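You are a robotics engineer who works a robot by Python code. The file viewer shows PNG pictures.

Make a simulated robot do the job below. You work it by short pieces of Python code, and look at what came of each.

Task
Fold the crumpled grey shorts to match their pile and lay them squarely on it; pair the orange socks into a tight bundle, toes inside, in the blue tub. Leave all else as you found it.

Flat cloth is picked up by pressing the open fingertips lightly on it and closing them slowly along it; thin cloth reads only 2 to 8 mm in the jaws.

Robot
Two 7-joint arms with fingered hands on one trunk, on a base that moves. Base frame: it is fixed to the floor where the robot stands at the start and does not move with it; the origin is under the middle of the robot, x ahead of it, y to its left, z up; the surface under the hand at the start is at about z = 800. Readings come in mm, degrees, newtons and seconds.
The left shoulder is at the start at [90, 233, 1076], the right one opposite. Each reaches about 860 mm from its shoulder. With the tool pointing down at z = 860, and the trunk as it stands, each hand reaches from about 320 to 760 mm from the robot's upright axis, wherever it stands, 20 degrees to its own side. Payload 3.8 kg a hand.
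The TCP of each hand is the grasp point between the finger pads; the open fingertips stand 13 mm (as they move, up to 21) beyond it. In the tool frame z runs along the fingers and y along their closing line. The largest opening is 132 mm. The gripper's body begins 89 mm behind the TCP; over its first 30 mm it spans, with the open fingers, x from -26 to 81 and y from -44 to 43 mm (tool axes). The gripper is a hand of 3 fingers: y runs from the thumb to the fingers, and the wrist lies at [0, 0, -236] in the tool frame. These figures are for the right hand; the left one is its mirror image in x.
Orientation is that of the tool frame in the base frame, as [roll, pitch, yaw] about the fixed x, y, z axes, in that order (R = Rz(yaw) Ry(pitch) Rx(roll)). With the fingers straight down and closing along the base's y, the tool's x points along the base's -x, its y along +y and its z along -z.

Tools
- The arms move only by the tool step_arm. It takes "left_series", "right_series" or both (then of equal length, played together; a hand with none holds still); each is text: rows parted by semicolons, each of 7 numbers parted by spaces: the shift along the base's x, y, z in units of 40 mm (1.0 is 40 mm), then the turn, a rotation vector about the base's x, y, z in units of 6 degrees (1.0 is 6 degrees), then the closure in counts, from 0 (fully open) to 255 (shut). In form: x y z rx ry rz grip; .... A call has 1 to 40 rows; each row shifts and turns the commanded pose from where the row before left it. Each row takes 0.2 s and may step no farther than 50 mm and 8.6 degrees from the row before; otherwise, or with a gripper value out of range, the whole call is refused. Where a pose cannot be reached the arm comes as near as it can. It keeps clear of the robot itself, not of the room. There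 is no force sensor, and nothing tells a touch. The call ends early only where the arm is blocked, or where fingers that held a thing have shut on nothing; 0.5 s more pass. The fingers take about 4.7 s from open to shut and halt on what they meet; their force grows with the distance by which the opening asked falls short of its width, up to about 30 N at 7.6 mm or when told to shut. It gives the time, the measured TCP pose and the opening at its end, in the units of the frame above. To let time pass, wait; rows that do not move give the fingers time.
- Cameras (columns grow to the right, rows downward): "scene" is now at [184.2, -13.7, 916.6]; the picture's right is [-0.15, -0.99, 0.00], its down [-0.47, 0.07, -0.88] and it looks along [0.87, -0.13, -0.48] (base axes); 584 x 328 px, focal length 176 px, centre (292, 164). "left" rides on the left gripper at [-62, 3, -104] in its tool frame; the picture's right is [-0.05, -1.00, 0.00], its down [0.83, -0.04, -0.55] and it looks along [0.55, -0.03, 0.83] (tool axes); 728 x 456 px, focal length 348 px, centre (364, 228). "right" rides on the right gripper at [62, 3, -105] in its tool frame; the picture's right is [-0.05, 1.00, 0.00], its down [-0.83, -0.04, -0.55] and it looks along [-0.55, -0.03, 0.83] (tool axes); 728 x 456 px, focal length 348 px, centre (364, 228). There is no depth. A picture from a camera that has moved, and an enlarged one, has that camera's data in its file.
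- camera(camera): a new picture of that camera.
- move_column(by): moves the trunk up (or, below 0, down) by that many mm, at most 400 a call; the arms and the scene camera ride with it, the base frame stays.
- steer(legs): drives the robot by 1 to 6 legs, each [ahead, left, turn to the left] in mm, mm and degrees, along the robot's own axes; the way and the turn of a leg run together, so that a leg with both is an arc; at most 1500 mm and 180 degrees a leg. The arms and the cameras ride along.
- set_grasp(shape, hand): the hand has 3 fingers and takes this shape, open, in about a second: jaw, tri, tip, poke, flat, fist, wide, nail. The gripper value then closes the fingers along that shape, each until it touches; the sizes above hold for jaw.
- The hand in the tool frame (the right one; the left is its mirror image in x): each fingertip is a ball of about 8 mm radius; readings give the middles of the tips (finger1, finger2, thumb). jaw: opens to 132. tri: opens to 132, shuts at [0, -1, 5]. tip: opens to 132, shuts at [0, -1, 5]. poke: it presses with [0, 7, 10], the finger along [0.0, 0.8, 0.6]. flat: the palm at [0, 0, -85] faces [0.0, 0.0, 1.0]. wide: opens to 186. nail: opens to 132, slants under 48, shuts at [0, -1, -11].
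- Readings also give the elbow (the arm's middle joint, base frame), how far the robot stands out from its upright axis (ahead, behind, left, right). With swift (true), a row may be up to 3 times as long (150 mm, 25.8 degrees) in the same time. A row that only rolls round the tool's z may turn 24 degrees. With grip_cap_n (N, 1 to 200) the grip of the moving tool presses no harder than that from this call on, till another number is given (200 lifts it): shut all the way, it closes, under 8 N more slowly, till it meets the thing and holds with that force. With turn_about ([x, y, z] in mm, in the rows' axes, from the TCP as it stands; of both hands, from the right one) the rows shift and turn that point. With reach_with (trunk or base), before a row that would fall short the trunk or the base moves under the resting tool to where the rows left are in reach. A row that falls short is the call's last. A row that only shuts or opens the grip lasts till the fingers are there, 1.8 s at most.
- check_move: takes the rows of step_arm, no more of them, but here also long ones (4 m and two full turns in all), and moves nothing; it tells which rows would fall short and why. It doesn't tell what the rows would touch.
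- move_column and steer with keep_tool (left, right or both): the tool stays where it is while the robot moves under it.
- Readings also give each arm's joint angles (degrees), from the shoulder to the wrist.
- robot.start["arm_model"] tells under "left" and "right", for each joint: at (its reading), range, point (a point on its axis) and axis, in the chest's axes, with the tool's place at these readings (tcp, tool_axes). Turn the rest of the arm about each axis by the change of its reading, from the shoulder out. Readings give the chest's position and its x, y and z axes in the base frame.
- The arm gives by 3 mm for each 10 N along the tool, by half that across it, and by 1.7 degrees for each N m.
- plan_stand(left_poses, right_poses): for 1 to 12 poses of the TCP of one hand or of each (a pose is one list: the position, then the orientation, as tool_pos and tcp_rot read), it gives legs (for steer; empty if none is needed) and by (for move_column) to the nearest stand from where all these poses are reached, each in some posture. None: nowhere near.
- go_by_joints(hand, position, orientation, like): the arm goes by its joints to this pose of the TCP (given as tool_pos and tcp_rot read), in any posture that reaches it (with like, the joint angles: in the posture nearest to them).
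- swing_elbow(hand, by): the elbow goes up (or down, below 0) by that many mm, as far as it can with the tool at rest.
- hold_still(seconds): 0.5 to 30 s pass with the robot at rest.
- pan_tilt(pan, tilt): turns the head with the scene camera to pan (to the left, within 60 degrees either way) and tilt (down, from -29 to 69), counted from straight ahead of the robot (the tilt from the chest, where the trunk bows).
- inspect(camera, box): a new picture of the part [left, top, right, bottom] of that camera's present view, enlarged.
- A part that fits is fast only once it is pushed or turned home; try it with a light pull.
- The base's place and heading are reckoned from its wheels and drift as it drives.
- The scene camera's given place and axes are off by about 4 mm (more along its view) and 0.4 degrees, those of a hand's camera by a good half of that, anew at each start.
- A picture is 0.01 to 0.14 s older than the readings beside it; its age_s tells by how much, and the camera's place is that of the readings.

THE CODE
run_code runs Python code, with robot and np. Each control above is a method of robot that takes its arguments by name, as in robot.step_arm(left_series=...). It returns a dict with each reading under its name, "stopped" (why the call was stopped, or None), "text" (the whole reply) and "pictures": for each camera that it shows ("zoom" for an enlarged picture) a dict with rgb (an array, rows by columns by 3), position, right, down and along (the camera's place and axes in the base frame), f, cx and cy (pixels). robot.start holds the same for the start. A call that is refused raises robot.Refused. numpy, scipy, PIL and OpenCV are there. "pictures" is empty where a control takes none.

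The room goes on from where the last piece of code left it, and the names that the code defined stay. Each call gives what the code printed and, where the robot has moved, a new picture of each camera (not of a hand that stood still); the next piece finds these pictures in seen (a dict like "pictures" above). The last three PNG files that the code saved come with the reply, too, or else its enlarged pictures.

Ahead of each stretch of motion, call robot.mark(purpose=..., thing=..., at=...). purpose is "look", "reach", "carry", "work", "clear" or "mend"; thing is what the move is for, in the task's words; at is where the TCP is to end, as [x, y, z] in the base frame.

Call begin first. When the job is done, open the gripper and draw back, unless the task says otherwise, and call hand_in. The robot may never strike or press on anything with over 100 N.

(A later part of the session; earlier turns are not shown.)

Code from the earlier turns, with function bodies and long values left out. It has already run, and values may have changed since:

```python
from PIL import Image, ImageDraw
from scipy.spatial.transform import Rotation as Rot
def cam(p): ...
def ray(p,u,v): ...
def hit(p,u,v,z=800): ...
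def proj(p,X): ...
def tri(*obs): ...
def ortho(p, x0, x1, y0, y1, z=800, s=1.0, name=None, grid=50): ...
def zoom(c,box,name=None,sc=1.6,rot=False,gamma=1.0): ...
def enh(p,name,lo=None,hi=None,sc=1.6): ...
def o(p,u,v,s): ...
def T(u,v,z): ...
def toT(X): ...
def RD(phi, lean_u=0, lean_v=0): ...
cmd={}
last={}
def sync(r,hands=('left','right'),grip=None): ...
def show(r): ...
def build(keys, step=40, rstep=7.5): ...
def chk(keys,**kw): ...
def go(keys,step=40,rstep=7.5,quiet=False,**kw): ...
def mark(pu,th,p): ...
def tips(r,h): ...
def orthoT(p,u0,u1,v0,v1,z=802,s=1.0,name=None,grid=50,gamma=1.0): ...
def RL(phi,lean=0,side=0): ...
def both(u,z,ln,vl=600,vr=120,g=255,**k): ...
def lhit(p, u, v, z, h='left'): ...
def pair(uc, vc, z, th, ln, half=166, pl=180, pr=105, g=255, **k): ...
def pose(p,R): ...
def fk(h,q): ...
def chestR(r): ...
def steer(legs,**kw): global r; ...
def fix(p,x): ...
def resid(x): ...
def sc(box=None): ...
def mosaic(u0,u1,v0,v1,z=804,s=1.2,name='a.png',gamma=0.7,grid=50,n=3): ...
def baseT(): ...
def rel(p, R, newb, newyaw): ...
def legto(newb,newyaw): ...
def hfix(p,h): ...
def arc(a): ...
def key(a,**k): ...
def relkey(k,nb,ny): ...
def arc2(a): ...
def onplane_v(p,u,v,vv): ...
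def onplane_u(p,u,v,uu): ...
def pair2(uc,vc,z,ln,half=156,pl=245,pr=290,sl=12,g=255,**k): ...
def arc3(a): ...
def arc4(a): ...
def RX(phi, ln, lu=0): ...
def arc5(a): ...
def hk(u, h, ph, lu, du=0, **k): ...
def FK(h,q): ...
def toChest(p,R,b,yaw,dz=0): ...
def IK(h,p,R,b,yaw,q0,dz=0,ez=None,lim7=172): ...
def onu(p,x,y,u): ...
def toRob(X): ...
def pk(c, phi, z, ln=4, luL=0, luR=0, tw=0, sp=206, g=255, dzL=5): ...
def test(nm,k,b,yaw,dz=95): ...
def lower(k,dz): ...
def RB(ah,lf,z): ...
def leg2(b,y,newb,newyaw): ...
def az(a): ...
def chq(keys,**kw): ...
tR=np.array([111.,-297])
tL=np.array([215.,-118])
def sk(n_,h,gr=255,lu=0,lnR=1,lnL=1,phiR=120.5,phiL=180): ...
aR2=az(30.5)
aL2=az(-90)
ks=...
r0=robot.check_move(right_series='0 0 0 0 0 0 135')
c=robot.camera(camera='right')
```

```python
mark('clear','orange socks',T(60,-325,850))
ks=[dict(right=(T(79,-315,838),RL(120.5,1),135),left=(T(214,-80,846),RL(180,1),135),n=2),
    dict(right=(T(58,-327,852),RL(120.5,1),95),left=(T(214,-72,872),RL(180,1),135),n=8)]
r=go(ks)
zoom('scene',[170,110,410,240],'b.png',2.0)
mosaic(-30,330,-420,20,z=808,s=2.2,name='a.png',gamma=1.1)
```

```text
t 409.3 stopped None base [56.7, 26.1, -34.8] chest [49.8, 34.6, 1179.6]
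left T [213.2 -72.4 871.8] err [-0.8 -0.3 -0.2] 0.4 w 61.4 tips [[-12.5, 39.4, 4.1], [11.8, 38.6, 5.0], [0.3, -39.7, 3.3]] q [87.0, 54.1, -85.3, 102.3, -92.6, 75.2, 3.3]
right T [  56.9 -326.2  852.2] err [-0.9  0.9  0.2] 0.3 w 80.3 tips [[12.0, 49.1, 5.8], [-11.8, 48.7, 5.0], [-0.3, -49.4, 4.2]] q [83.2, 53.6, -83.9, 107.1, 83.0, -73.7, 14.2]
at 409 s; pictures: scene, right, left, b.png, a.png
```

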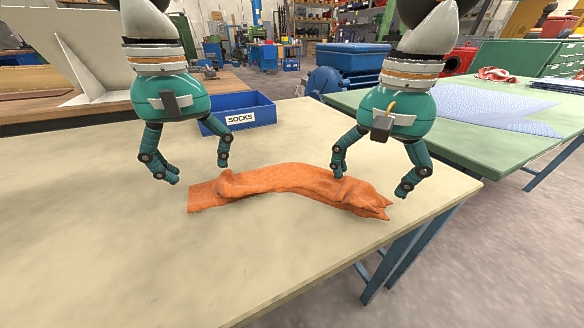

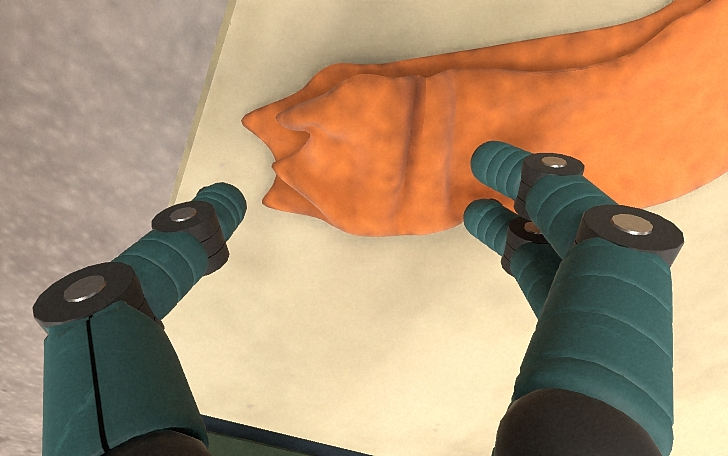

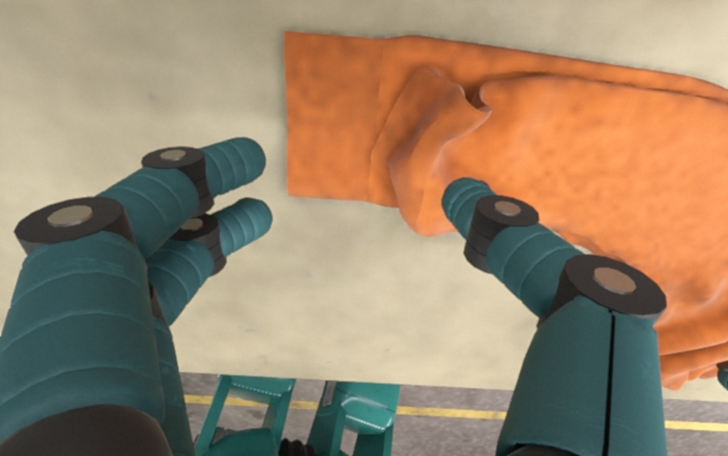

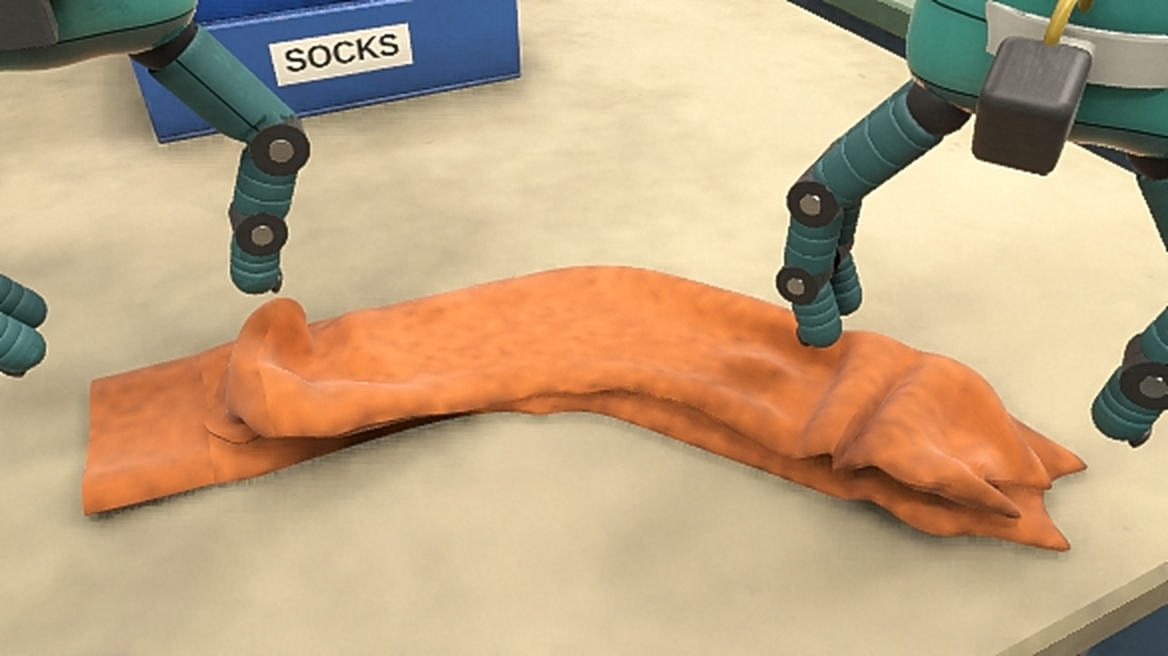

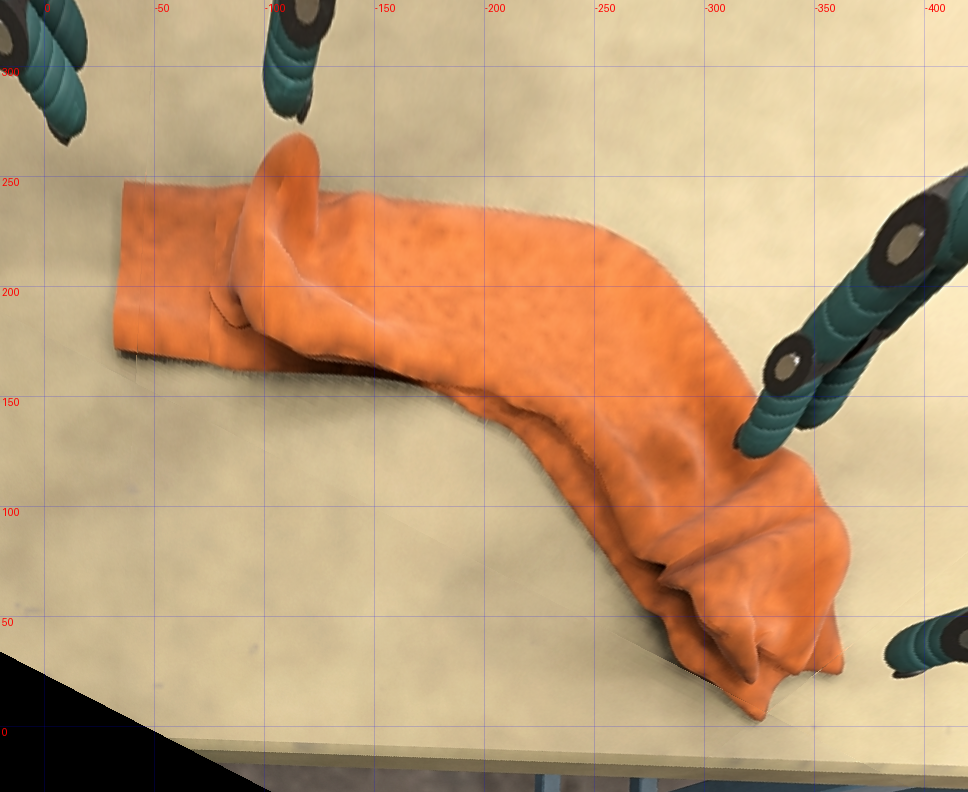

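```python
pr=hfix(robot.camera(camera='right')['pictures']['right'],'right');pl=hfix(robot.camera(camera='left')['pictures']['left'],'left')
orthoT(pr,-20,180,-400,-230,z=802,s=4,name='a.png',grid=20)
orthoT(pl,150,280,-180,-10,z=812,s=5,name='c.png',grid=20)
zoom('scene',[195,155,275,215],'b.png',2.0)
```

```text
at 409 s; pictures: a.png, c.png, b.png
```

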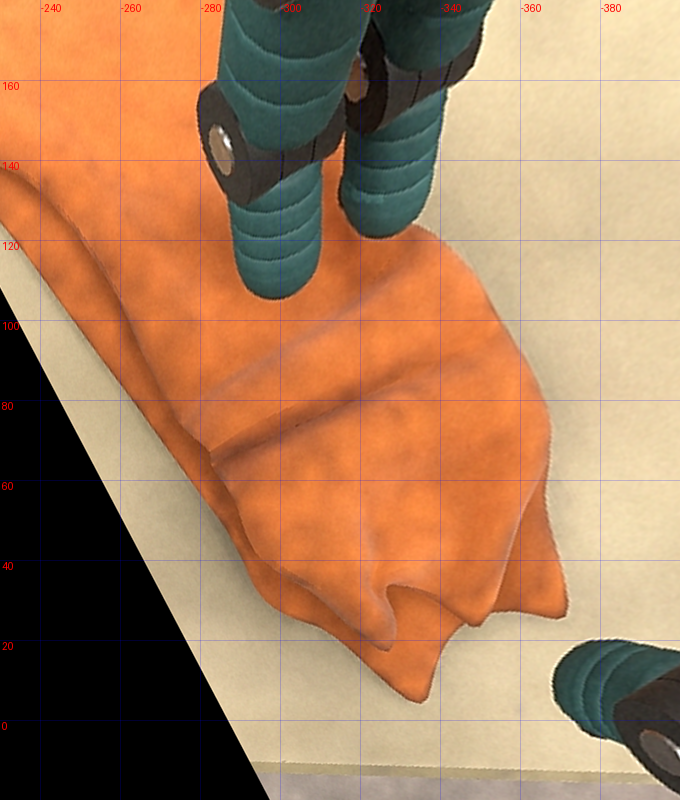

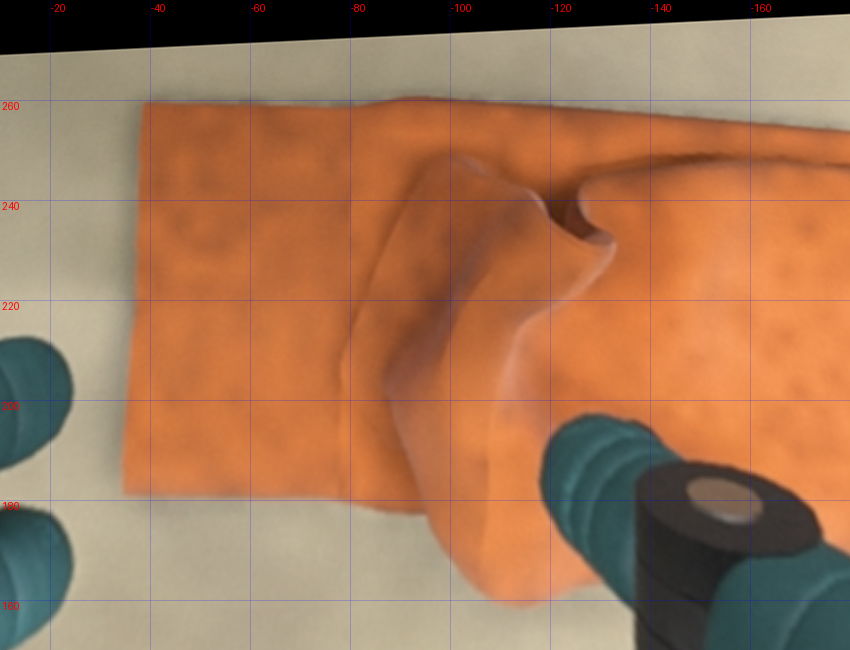

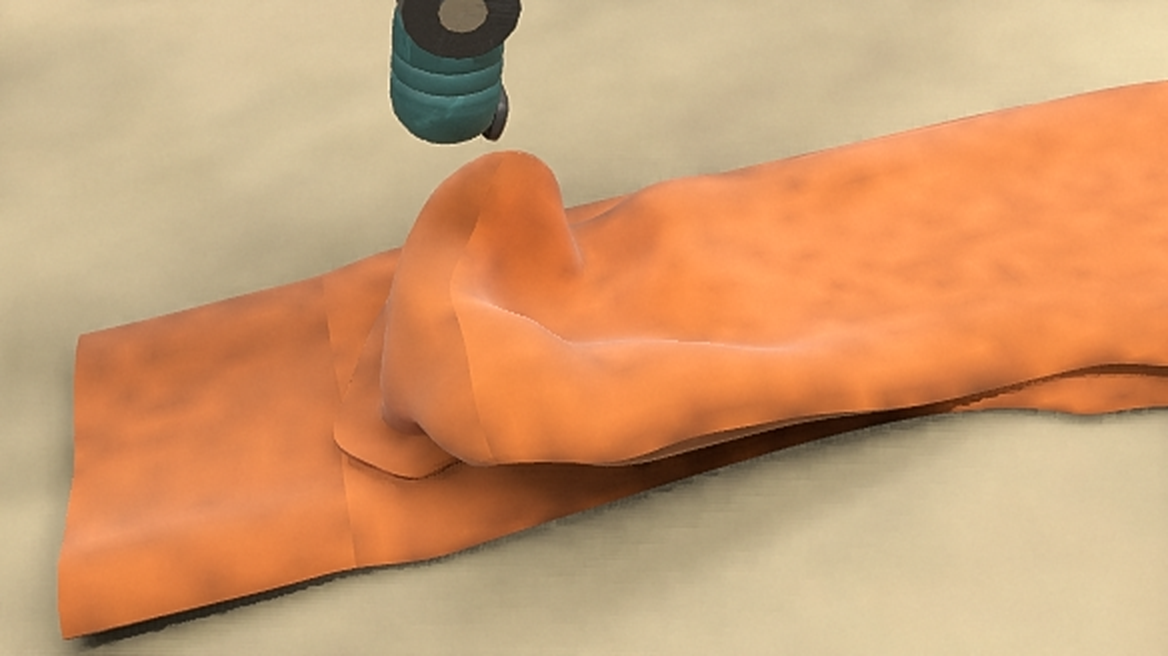

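```python
a3=az(32);c3=np.array([52.,-329.5])
ks=[dict(left=(T(218,-112,850),RL(162,0),197),right=(T(*c3,835),RL(122,2),95),n=6),
    dict(left=(T(217,-115,826),None,197),right=(T(*c3,818),None,95),n=3),
    dict(left=(T(217,-116,817),None,197),right=(T(*c3,810.5),None,95),n=2)]
k2=[dict(left=(T(216,-92,817),RL(172,0),106),right=(T(*(c3+21*a3),810.5),RL(122,3.5),185),n=10,ramp=True),
    dict(left=(T(216,-92,817),None,106),right=(T(*(c3+35*a3),810),RL(122,6),255),n=8,ramp=True),dict(right=(None,None,255),left=(None,None,106),n=2)]
if chq(ks+k2):
    mark('reach','orange socks',T(*c3,810));r=go(ks)
    zoom('scene',[170,110,410,240],'a.png',2.0)
    mark('work','orange socks',T(*(c3+35*a3),810));r=go(k2)
    zoom('scene',[170,110,410,240],'b.png',2.0)
```

```text
31 ['every row is in reach']
t 412.0 stopped None base [56.7, 26.1, -34.8] chest [49.3, 35.1, 1179.8]
left T [ 215.5 -115.8  818.3] err [-1.5  0.4  1.3] 0.4 w 30.6 tips [[-13.2, 23.1, 5.4], [12.8, 21.9, 5.3], [-1.0, -24.7, 3.8]] q [83.6, 44.4, -86.8, 91.5, -96.1, 71.0, -15.6]
right T [  51.3 -328.3  810.6] err [-0.6  1.3  0.1] 0.1 w 80.3 tips [[12.0, 49.1, 5.8], [-11.8, 48.7, 5.0], [-0.3, -49.4, 4.2]] q [78.7, 52.7, -85.7, 106.1, 77.6, -69.4, 13.1]
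t 416.5 stopped None base [56.7, 26.1, -34.8] chest [49.6, 34.8, 1179.6]
left T [214.5 -91.6 818.5] err [-1.4  0.6  1.5] 0.2 w 76.3 tips [[-11.4, 44.8, 5.1], [11.8, 45.5, 4.0], [0.1, -46.4, 3.9]] q [82.4, 48.3, -86.6, 95.9, -97.1, 71.0, -5.1]
right T [  81.  -309.5  809.8] err [-0.5  1.6 -0.2] 0.1 w 12.2 tips [[12.3, 9.0, 3.2], [-12.1, 9.1, 3.8], [0.2, -6.4, 0.6]] q [78.3, 49.5, -84.0, 102.9, 76.5, -67.0, 13.1]
at 417 s; pictures: scene, right, left, a.png, b.png
```

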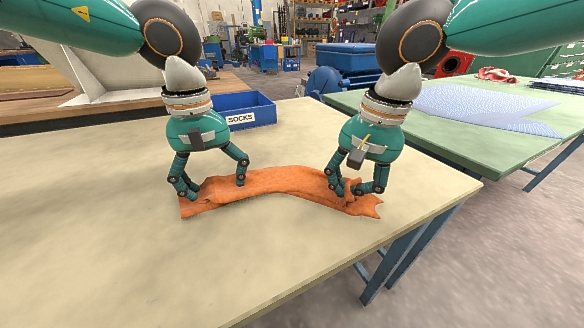

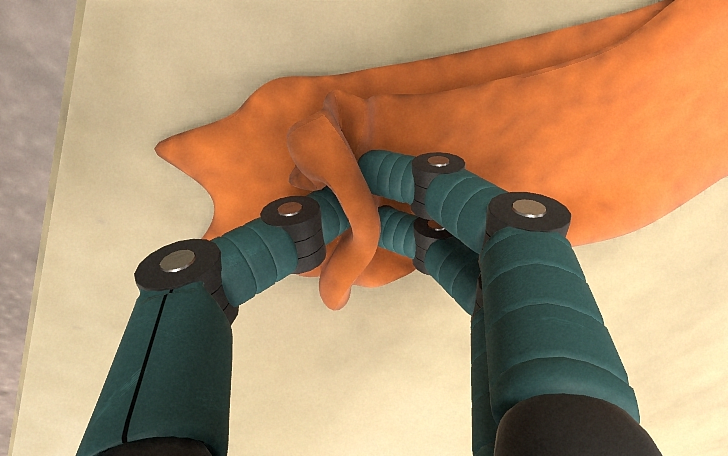

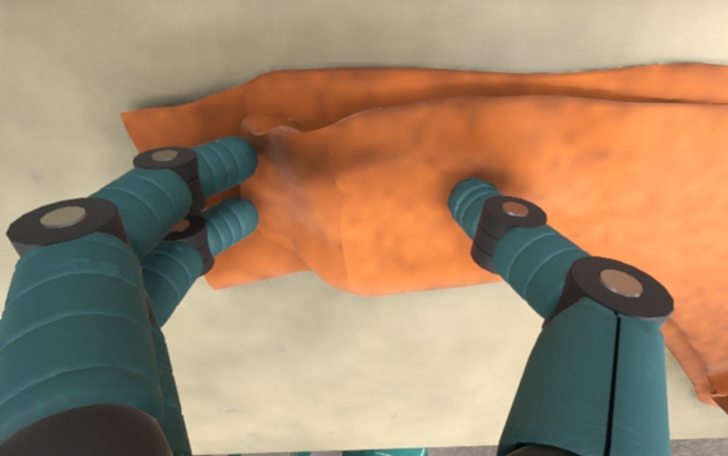

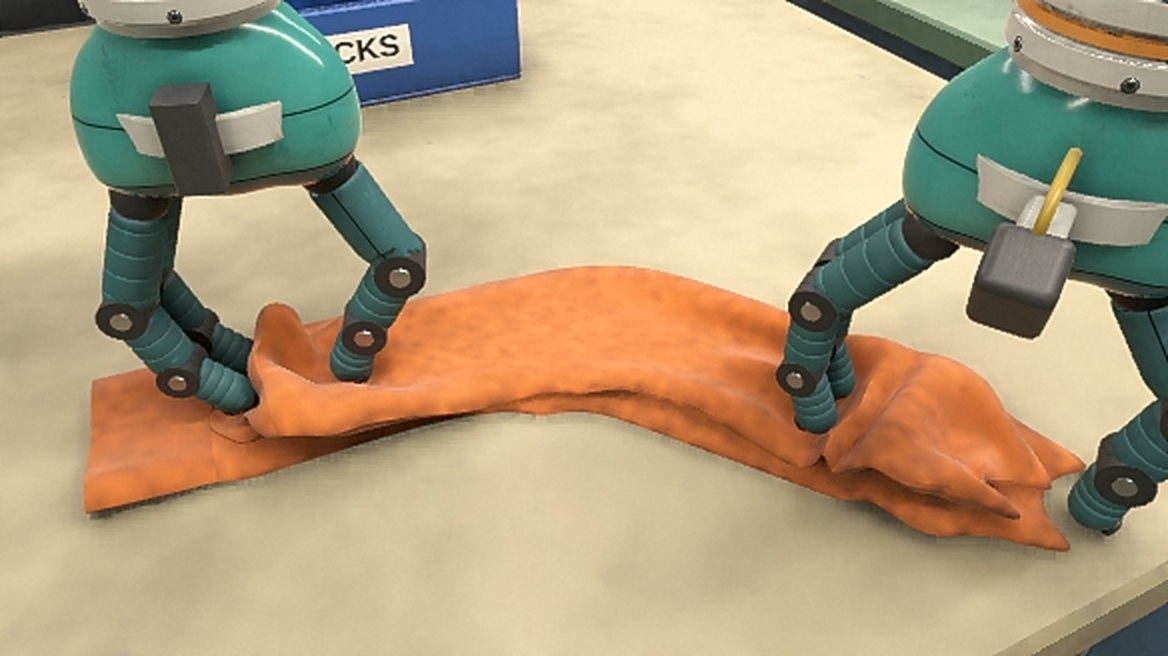

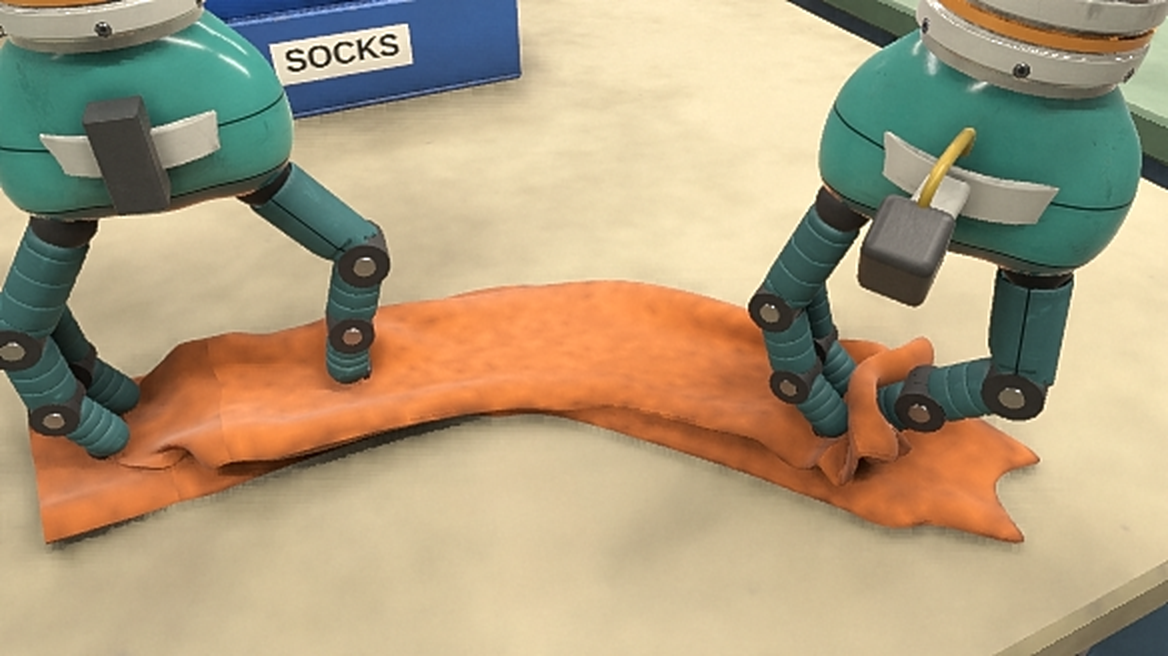

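```python
pr=hfix(robot.camera(camera='right')['pictures']['right'],'right')
print([toT(hit(pr,x,y,798)).round()[:2] for x,y in[(154,147),(213,205),(275,78)]])
nt=toT(hit(pr,213,205,798))[:2];c3=nt+(49-13)*a3;print(c3)
mark('mend','orange socks',T(*c3,805))
ks=[dict(right=(T(*(c3+26*a3),814),RL(122,3),225),left=(T(216,-92,835),None,106),n=3,ramp=True),
    dict(right=(T(*c3,816),RL(122,3.8),95),left=(T(230,-70,900),RL(180,0),150),n=13,ramp=True),
    dict(right=(T(*c3,805),None,95),left=(None,None,150),n=3)]
if chq(ks):
    r=go(ks)
    zoom('scene',[170,110,410,240],'b.png',2.0)
```

```text
[array([  14., -323.]), array([  37., -336.]), array([  41., -285.])]
[  67.58850142 -317.2834957 ]
19 ['every row is in reach']
t 422.2 stopped None base [56.7, 26.1, -34.8] chest [49.9, 35.2, 1179.4]
left T [229.1 -69.6 899.5] err [-0.8  0.5 -0.5] 0.2 w 54.7 tips [[-12.6, 34.8, 4.6], [12.4, 34.8, 4.9], [-0.2, -36.4, 3.8]] q [87.9, 56.1, -82.1, 101.0, -90.0, 77.8, -0.1]
right T [  68.1 -315.7  811.5] err [0.7 1.5 6.5] 0.7 w 81.8 tips [[11.5, 49.1, 5.3], [-11.8, 48.6, 5.0], [0.7, -49.8, 4.1]] q [79.6, 50.1, -85.4, 103.8, 77.9, -69.1, 13.4]
at 422 s; pictures: scene, right, left, b.png
```

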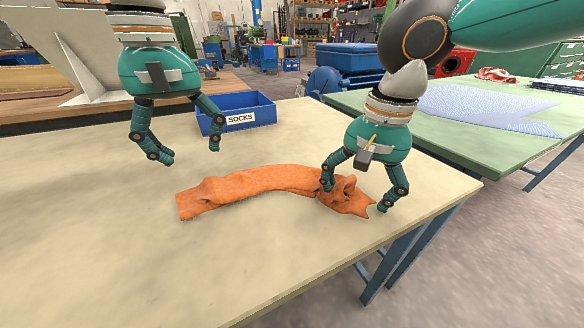

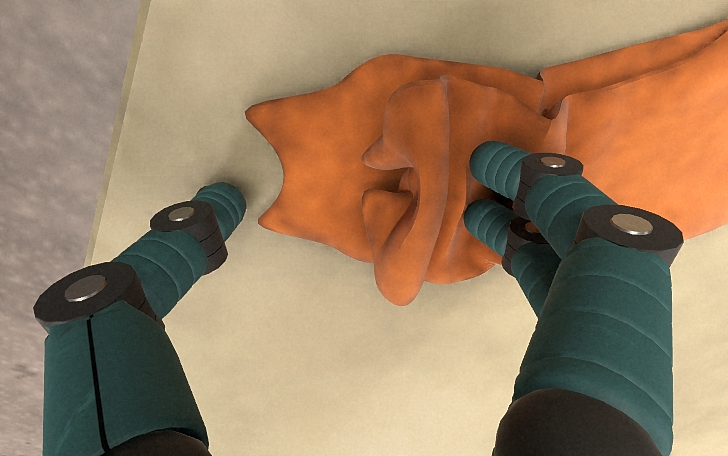

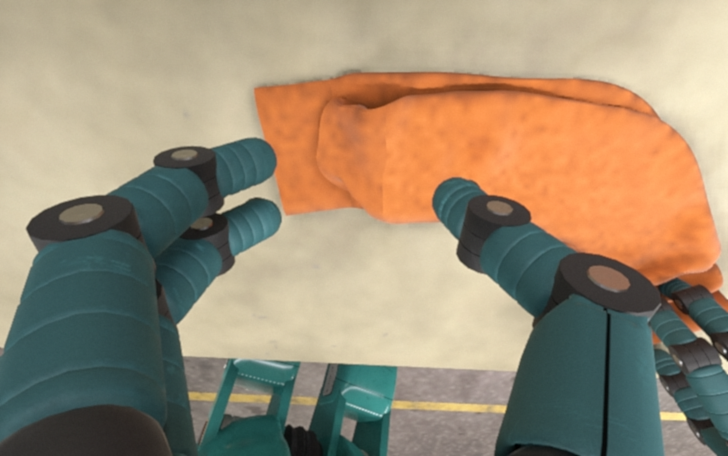

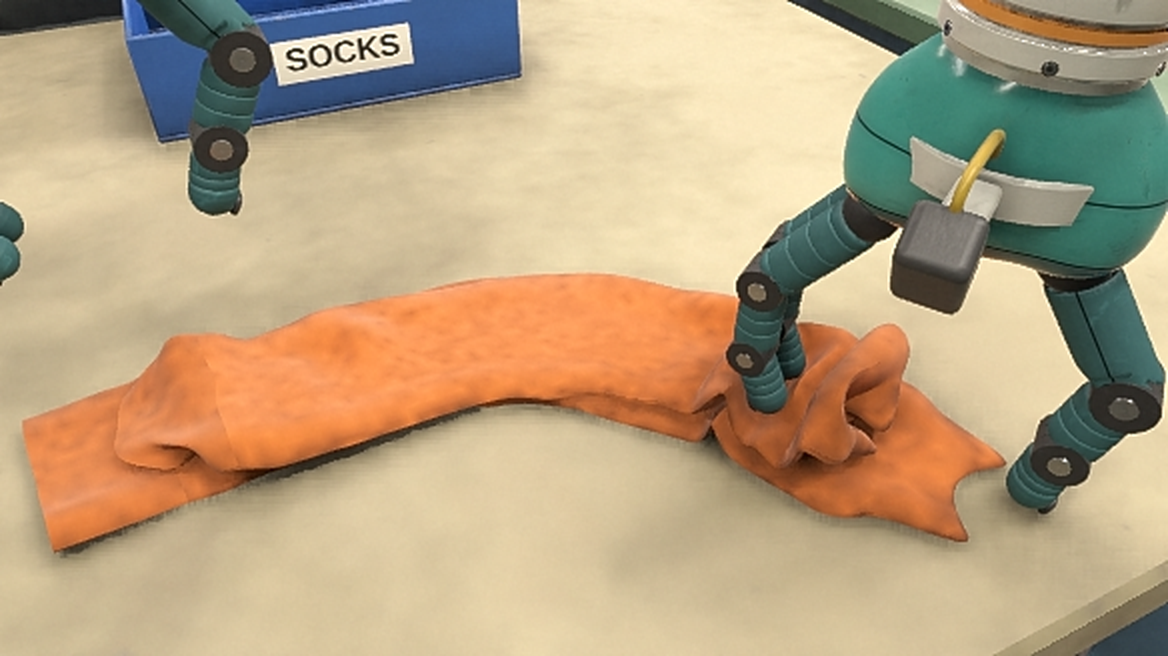

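```python
Rm=Rot.from_euler('xyz',r['right_tcp_rot'],degrees=True);print((cmd['right'][1].inv()*Rm).as_rotvec(degrees=True),[toT(t).round(1) for t in tips(r,'right')])
mark('work','orange socks',T(*(c3+32*a3),807))
k2=[dict(right=(T(*c3,807.5),RL(122,3.8),95),n=1),dict(right=(T(*(c3+20*a3),807.5),RL(122,5),185),n=10,ramp=True),
    dict(right=(T(*(c3+31*a3),806.5),RL(122,8),255),n=8,ramp=True),dict(right=(None,None,255),n=2)]
r=go(k2)
zoom('scene',[280,140,410,230],'b.png',2.0)
```

```text
[ 0.69991238 -0.09380158 -0.10583715] [array([ 103.7, -279.7,  808.8]), array([ 115.7, -299.7,  809.2]), array([  25.8, -341.4,  804.7])]
t 426.8 stopped None base [56.7, 26.1, -34.8] chest [49.9, 34.6, 1179.4]
left T [229.1 -70.2 899.9] err [-0.9 -0.1 -0.1] 0.2 w 54.7 tips [[-12.6, 34.8, 4.6], [12.4, 34.8, 4.9], [-0.2, -36.4, 3.8]] q [88.0, 56.2, -82.1, 101.0, -90.0, 77.8, -0.1]
right T [  92.8 -299.2  808.2] err [-0.9  1.8  1.7] 0.2 w 16.0 tips [[11.2, 11.4, 3.2], [-12.6, 12.0, 2.4], [0.0, -9.9, 1.8]] q [78.3, 48.1, -83.8, 101.8, 76.0, -65.2, 13.5]
at 427 s; pictures: scene, right, b.png
```

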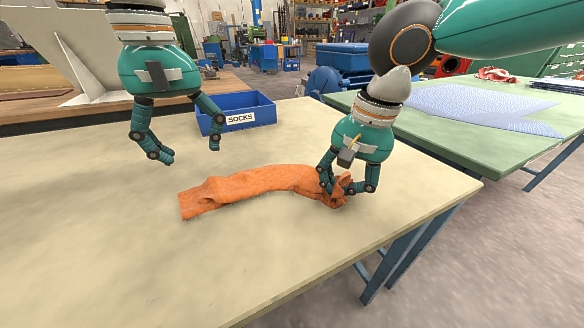

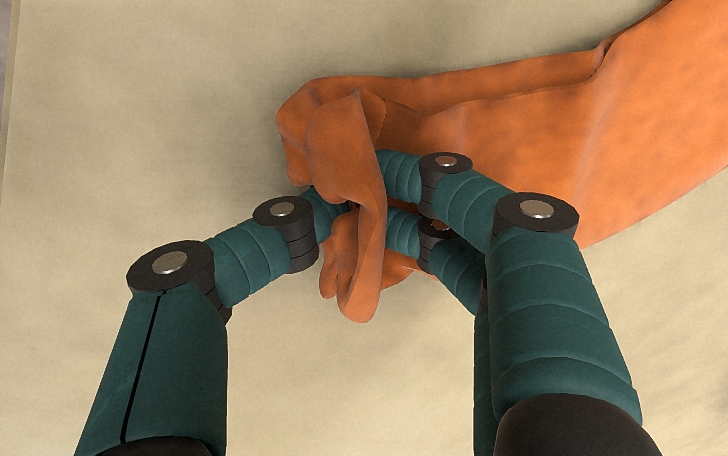

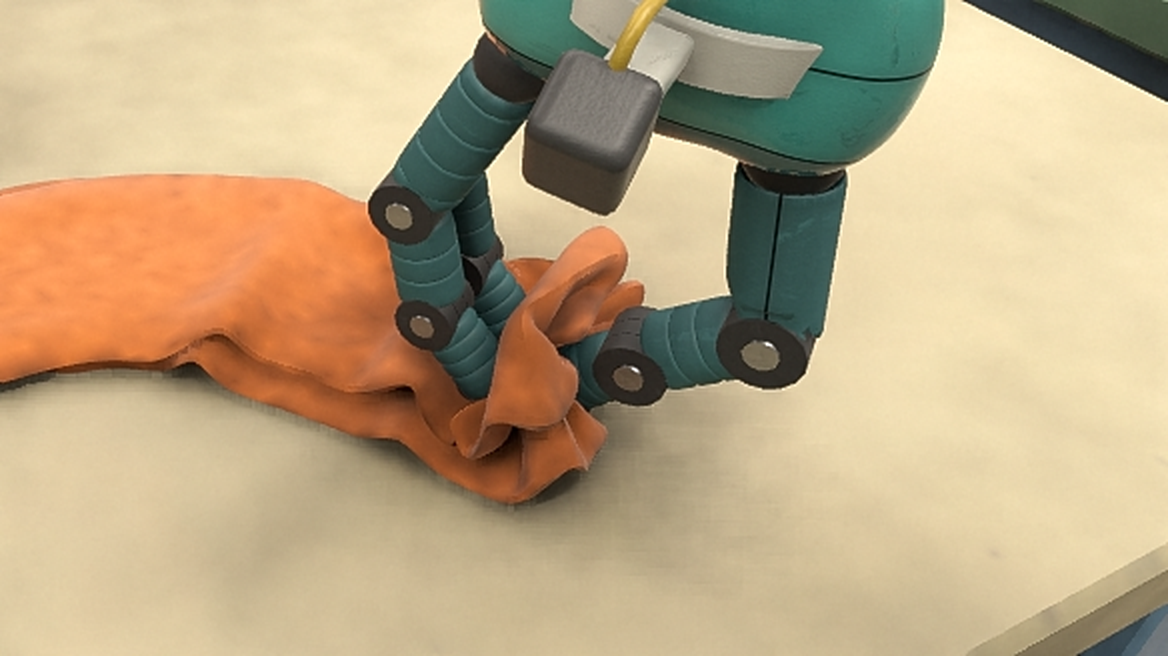

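```python
mosaic(-30,330,-420,20,z=806,s=2.2,name='a.png',gamma=1.1)
p0=c3+31*a3
mark('work','orange socks',T(*(p0+35*a3),856))
r=go([dict(right=(T(*(p0+6*a3),825),RL(122,2),255),n=2),dict(right=(T(*(p0+35*a3),856),RL(124,-14),255),n=4)])
zoom('scene',[250,120,410,230],'b.png',2.0)
```

```text
t 428.7 stopped None base [56.7, 26.1, -34.8] chest [49.8, 34.2, 1179.3]
left T [229.2 -70.5 900.2] err [-0.8 -0.4  0.2] 0.3 w 54.7 tips [[-12.6, 34.8, 4.6], [12.4, 34.8, 4.9], [-0.2, -36.4, 3.8]] q [88.0, 56.2, -82.1, 101.0, -90.0, 77.8, -0.1]
right T [ 122.  -281.1  856.9] err [-1.3  1.4  0.9] 0.2 w 14.7 tips [[12.6, 10.8, 1.5], [-12.3, 10.1, 3.4], [0.5, -9.8, 1.4]] q [90.4, 29.8, -85.5, 78.6, 90.0, -89.4, 6.2]
at 429 s; pictures: scene, right, a.png, b.png
```

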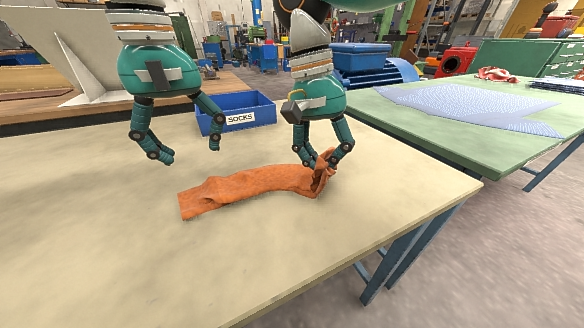

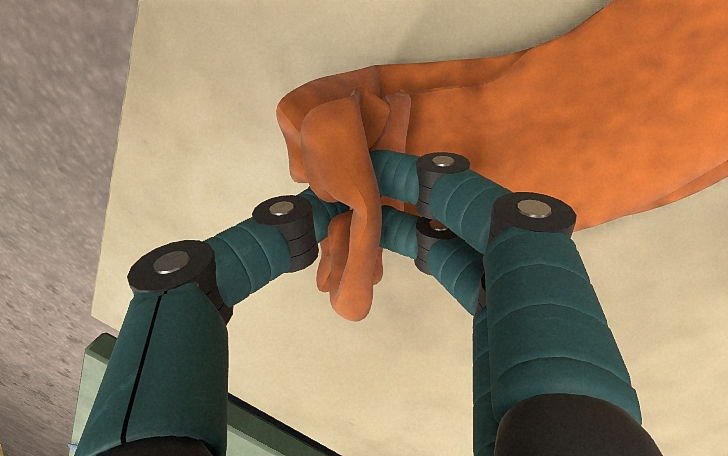

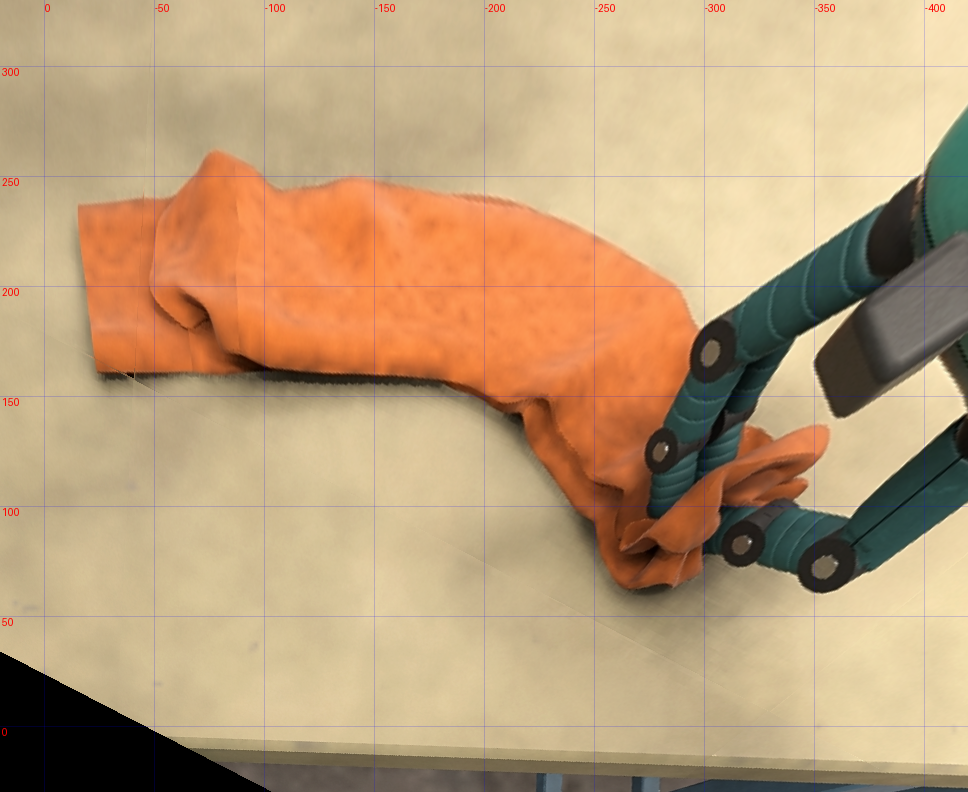

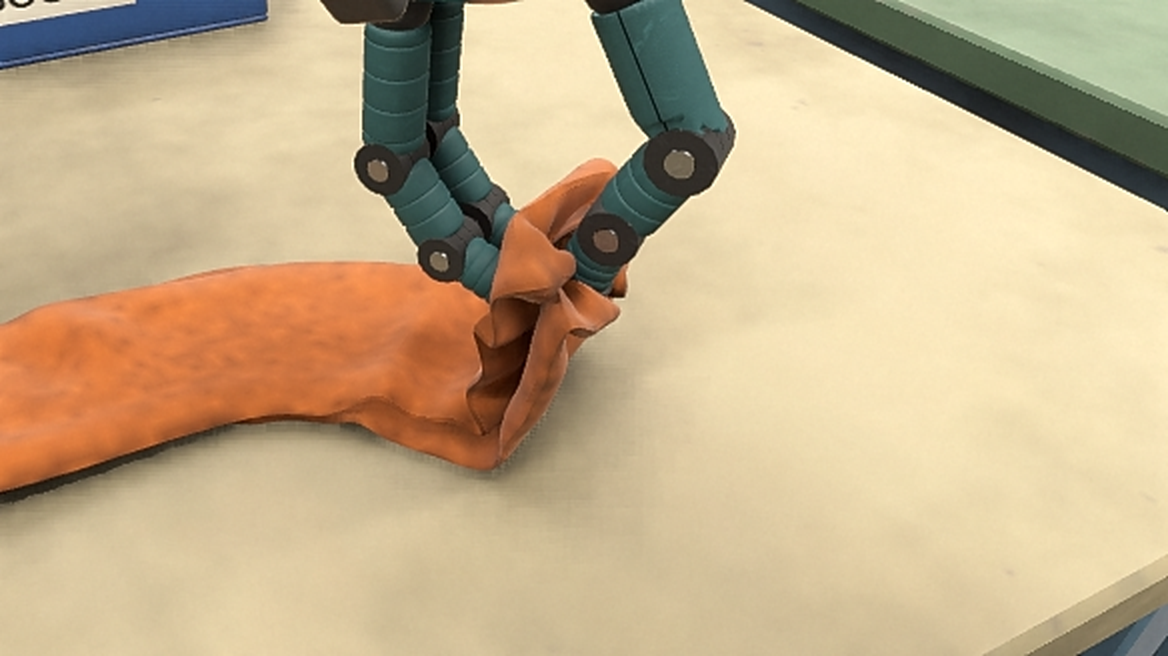

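```python
ks=[dict(right=(T(150,-263,850),RL(132,-18),255),n=3),dict(right=(T(172,-245,824),RL(138,-20),255),n=4)]
k2=[dict(right=(T(174,-243,824),None,195),n=5),dict(right=(T(186,-231,850),RL(138,-14),195),n=3)]
if chq(ks+k2):
    mark('work','orange socks',T(172,-245,824));r=go(ks)
    zoom('scene',[230,120,390,230],'b.png',2.0)
    mosaic(30,330,-380,-40,z=808,s=2.6,name='a.png',gamma=1.1)
```

```text
15 ['every row is in reach']
t 430.6 stopped None base [56.7, 26.1, -34.8] chest [49.6, 34.6, 1179.7]
left T [229.4 -70.3 900. ] err [-0.6 -0.2  0. ] 0.2 w 54.7 tips [[-12.6, 34.8, 4.6], [12.4, 34.8, 4.9], [-0.2, -36.4, 3.8]] q [87.9, 56.1, -82.1, 100.9, -90.0, 77.8, -0.2]
right T [ 171.5 -244.4  824.5] err [-0.4  0.7  0.5] 0.4 w 14.6 tips [[12.6, 10.8, 1.5], [-12.3, 10.1, 3.4], [0.5, -9.8, 1.4]] q [91.9, 10.5, -90.1, 52.3, 88.1, -91.0, -14.0]
at 431 s; pictures: scene, right, b.png, a.png
```

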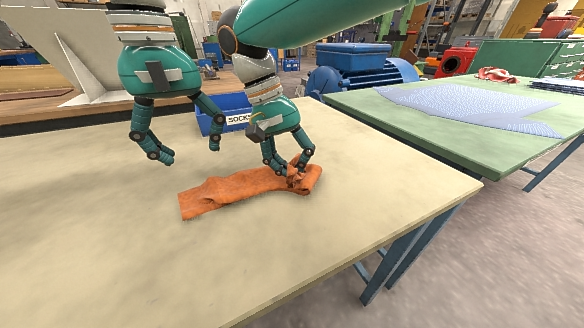

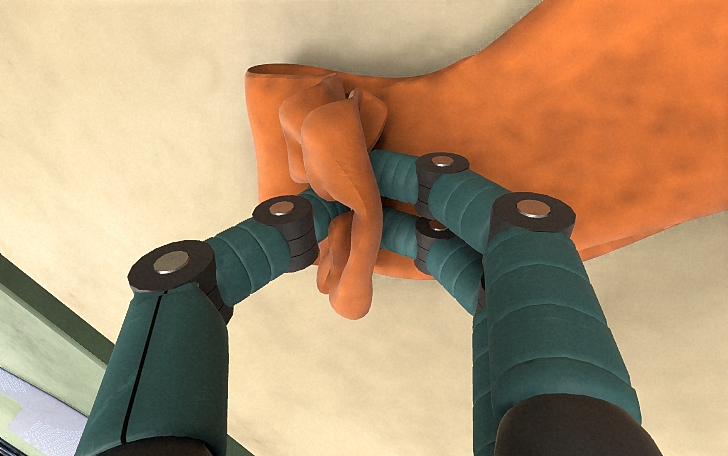

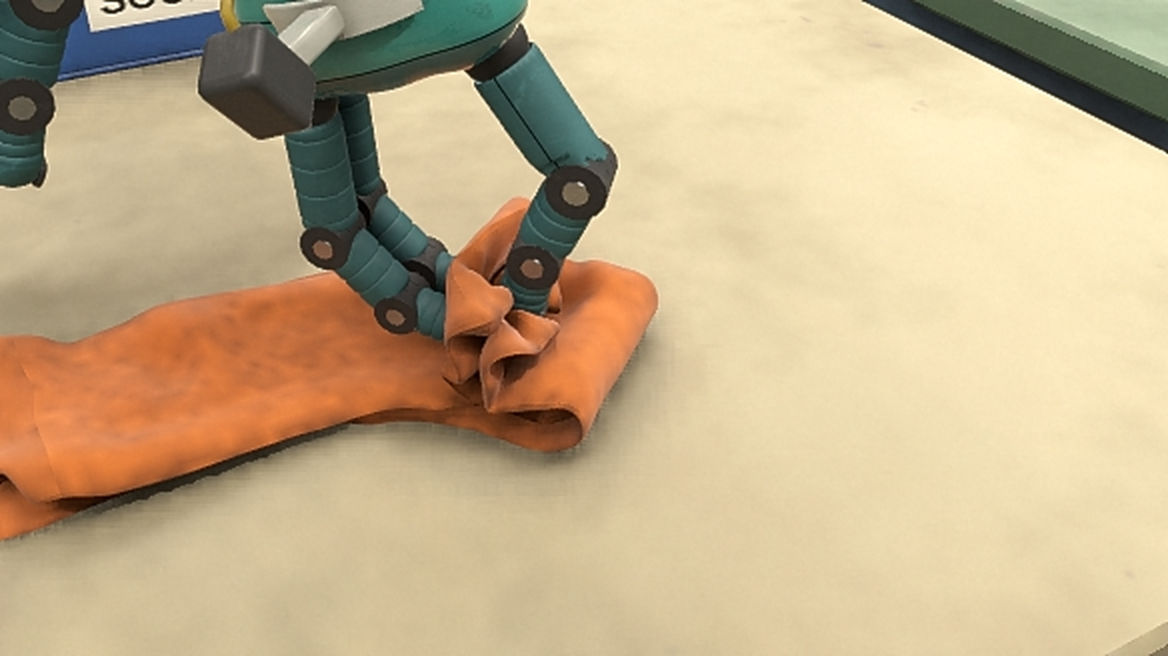

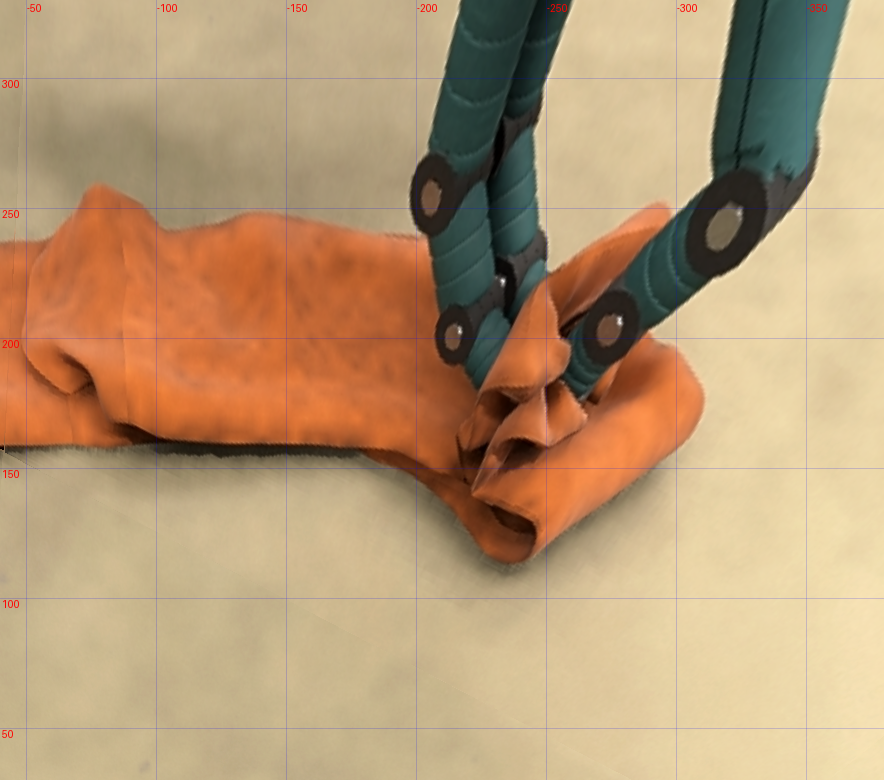

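```python
mark('clear','orange socks',T(186,-231,850))
r=go(k2)
zoom('scene',[230,120,390,230],'b.png',2.0)
```

```text
t 433.2 stopped None base [56.7, 26.1, -34.8] chest [49.5, 34.5, 1179.7]
left T [229.4 -70.3 899.9] err [-0.6 -0.2 -0.1] 0.2 w 54.7 tips [[-12.6, 34.8, 4.6], [12.4, 34.8, 4.9], [-0.2, -36.4, 3.8]] q [87.9, 56.1, -82.1, 100.8, -90.0, 77.7, -0.2]
right T [ 185.3 -229.9  850.6] err [-0.5  1.2  0.6] 0.2 w 31.8 tips [[11.3, 23.6, 5.3], [-11.5, 24.1, 4.3], [0.6, -25.2, 4.6]] q [93.5, 13.5, -86.4, 56.9, 88.8, -89.1, -12.7]
at 433 s; pictures: scene, right, b.png
```

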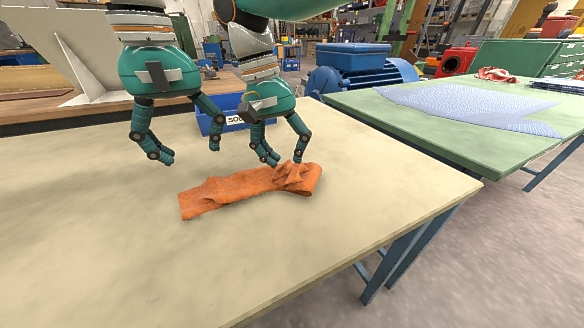

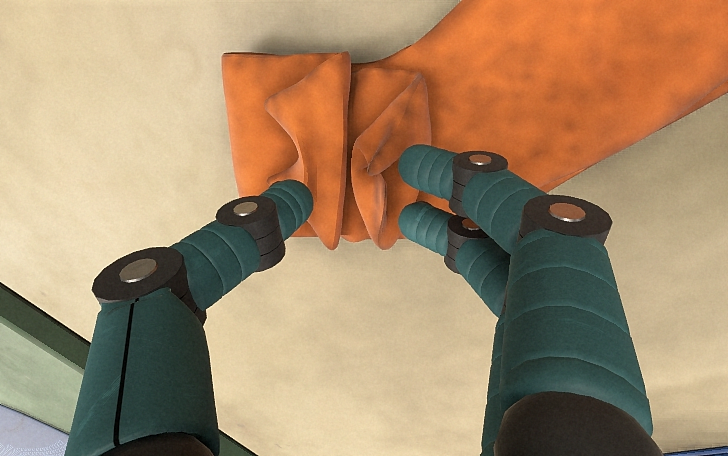

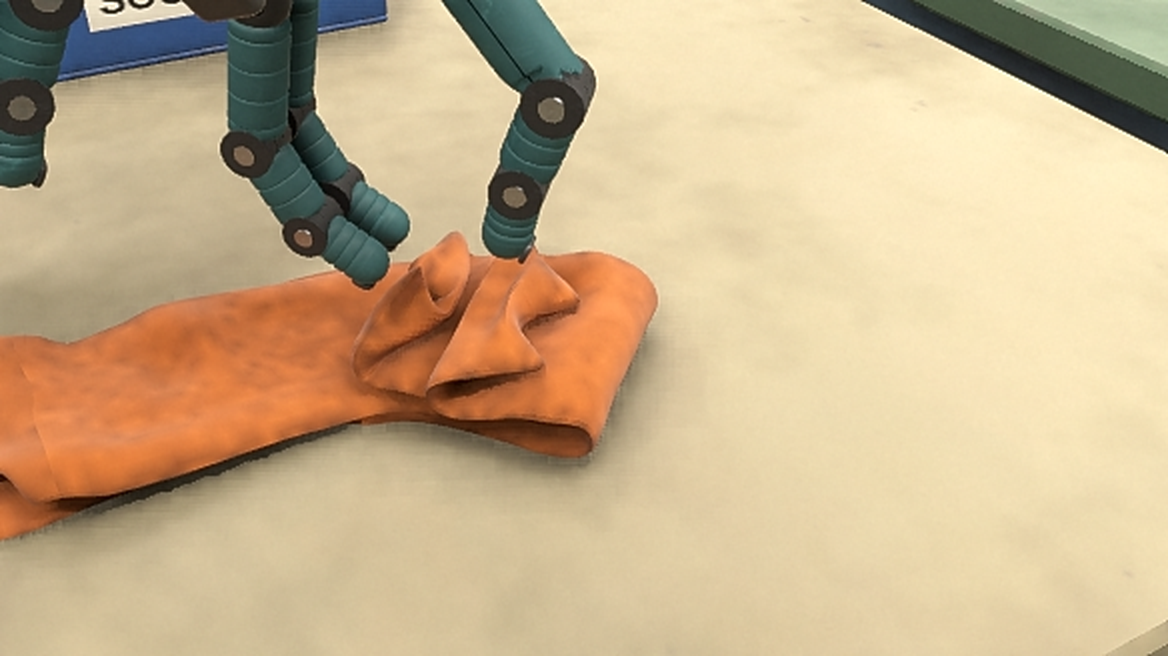

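```python
mark('reach','orange socks',T(186,-231,850))
steer([legto((-175,-40),2)],keep_tool='right')
r=robot.pan_tilt(pan=-28,tilt=42);last.update(r)
pr=hfix(robot.camera(camera='right')['pictures']['right'],'right')
orthoT(pr,80,290,-340,-110,z=812,s=4,name='c.png',grid=20)
mosaic(60,330,-360,20,z=808,s=2.6,name='a.png',gamma=1.1)
zoom('scene',[170,90,390,230],'b.png',2.0)
```

```text
t 438.2 stopped None base [138.7, -16.6, -5.6] chest [128.3, -12.4, 1179.4]
left T [282.5 146.4 900. ] err [0. 0. 0.] 0.0 w 54.7 tips [[-12.6, 34.8, 4.6], [12.4, 34.8, 4.9], [-0.2, -36.4, 3.8]] q [88.0, 56.2, -82.1, 101.0, -90.0, 77.8, -0.1]
right T [ 187.5 -225.4  850.2] err [0. 0. 0.] 0.0 w 31.8 tips [[11.3, 23.6, 5.3], [-11.5, 24.1, 4.3], [0.6, -25.2, 4.6]] q [83.4, 58.1, -87.9, 114.8, 87.6, -83.3, 27.9]
base T [-173.  -41.    0.] 2.5
at 440 s; pictures: scene, right, left, c.png, a.png, b.png
```

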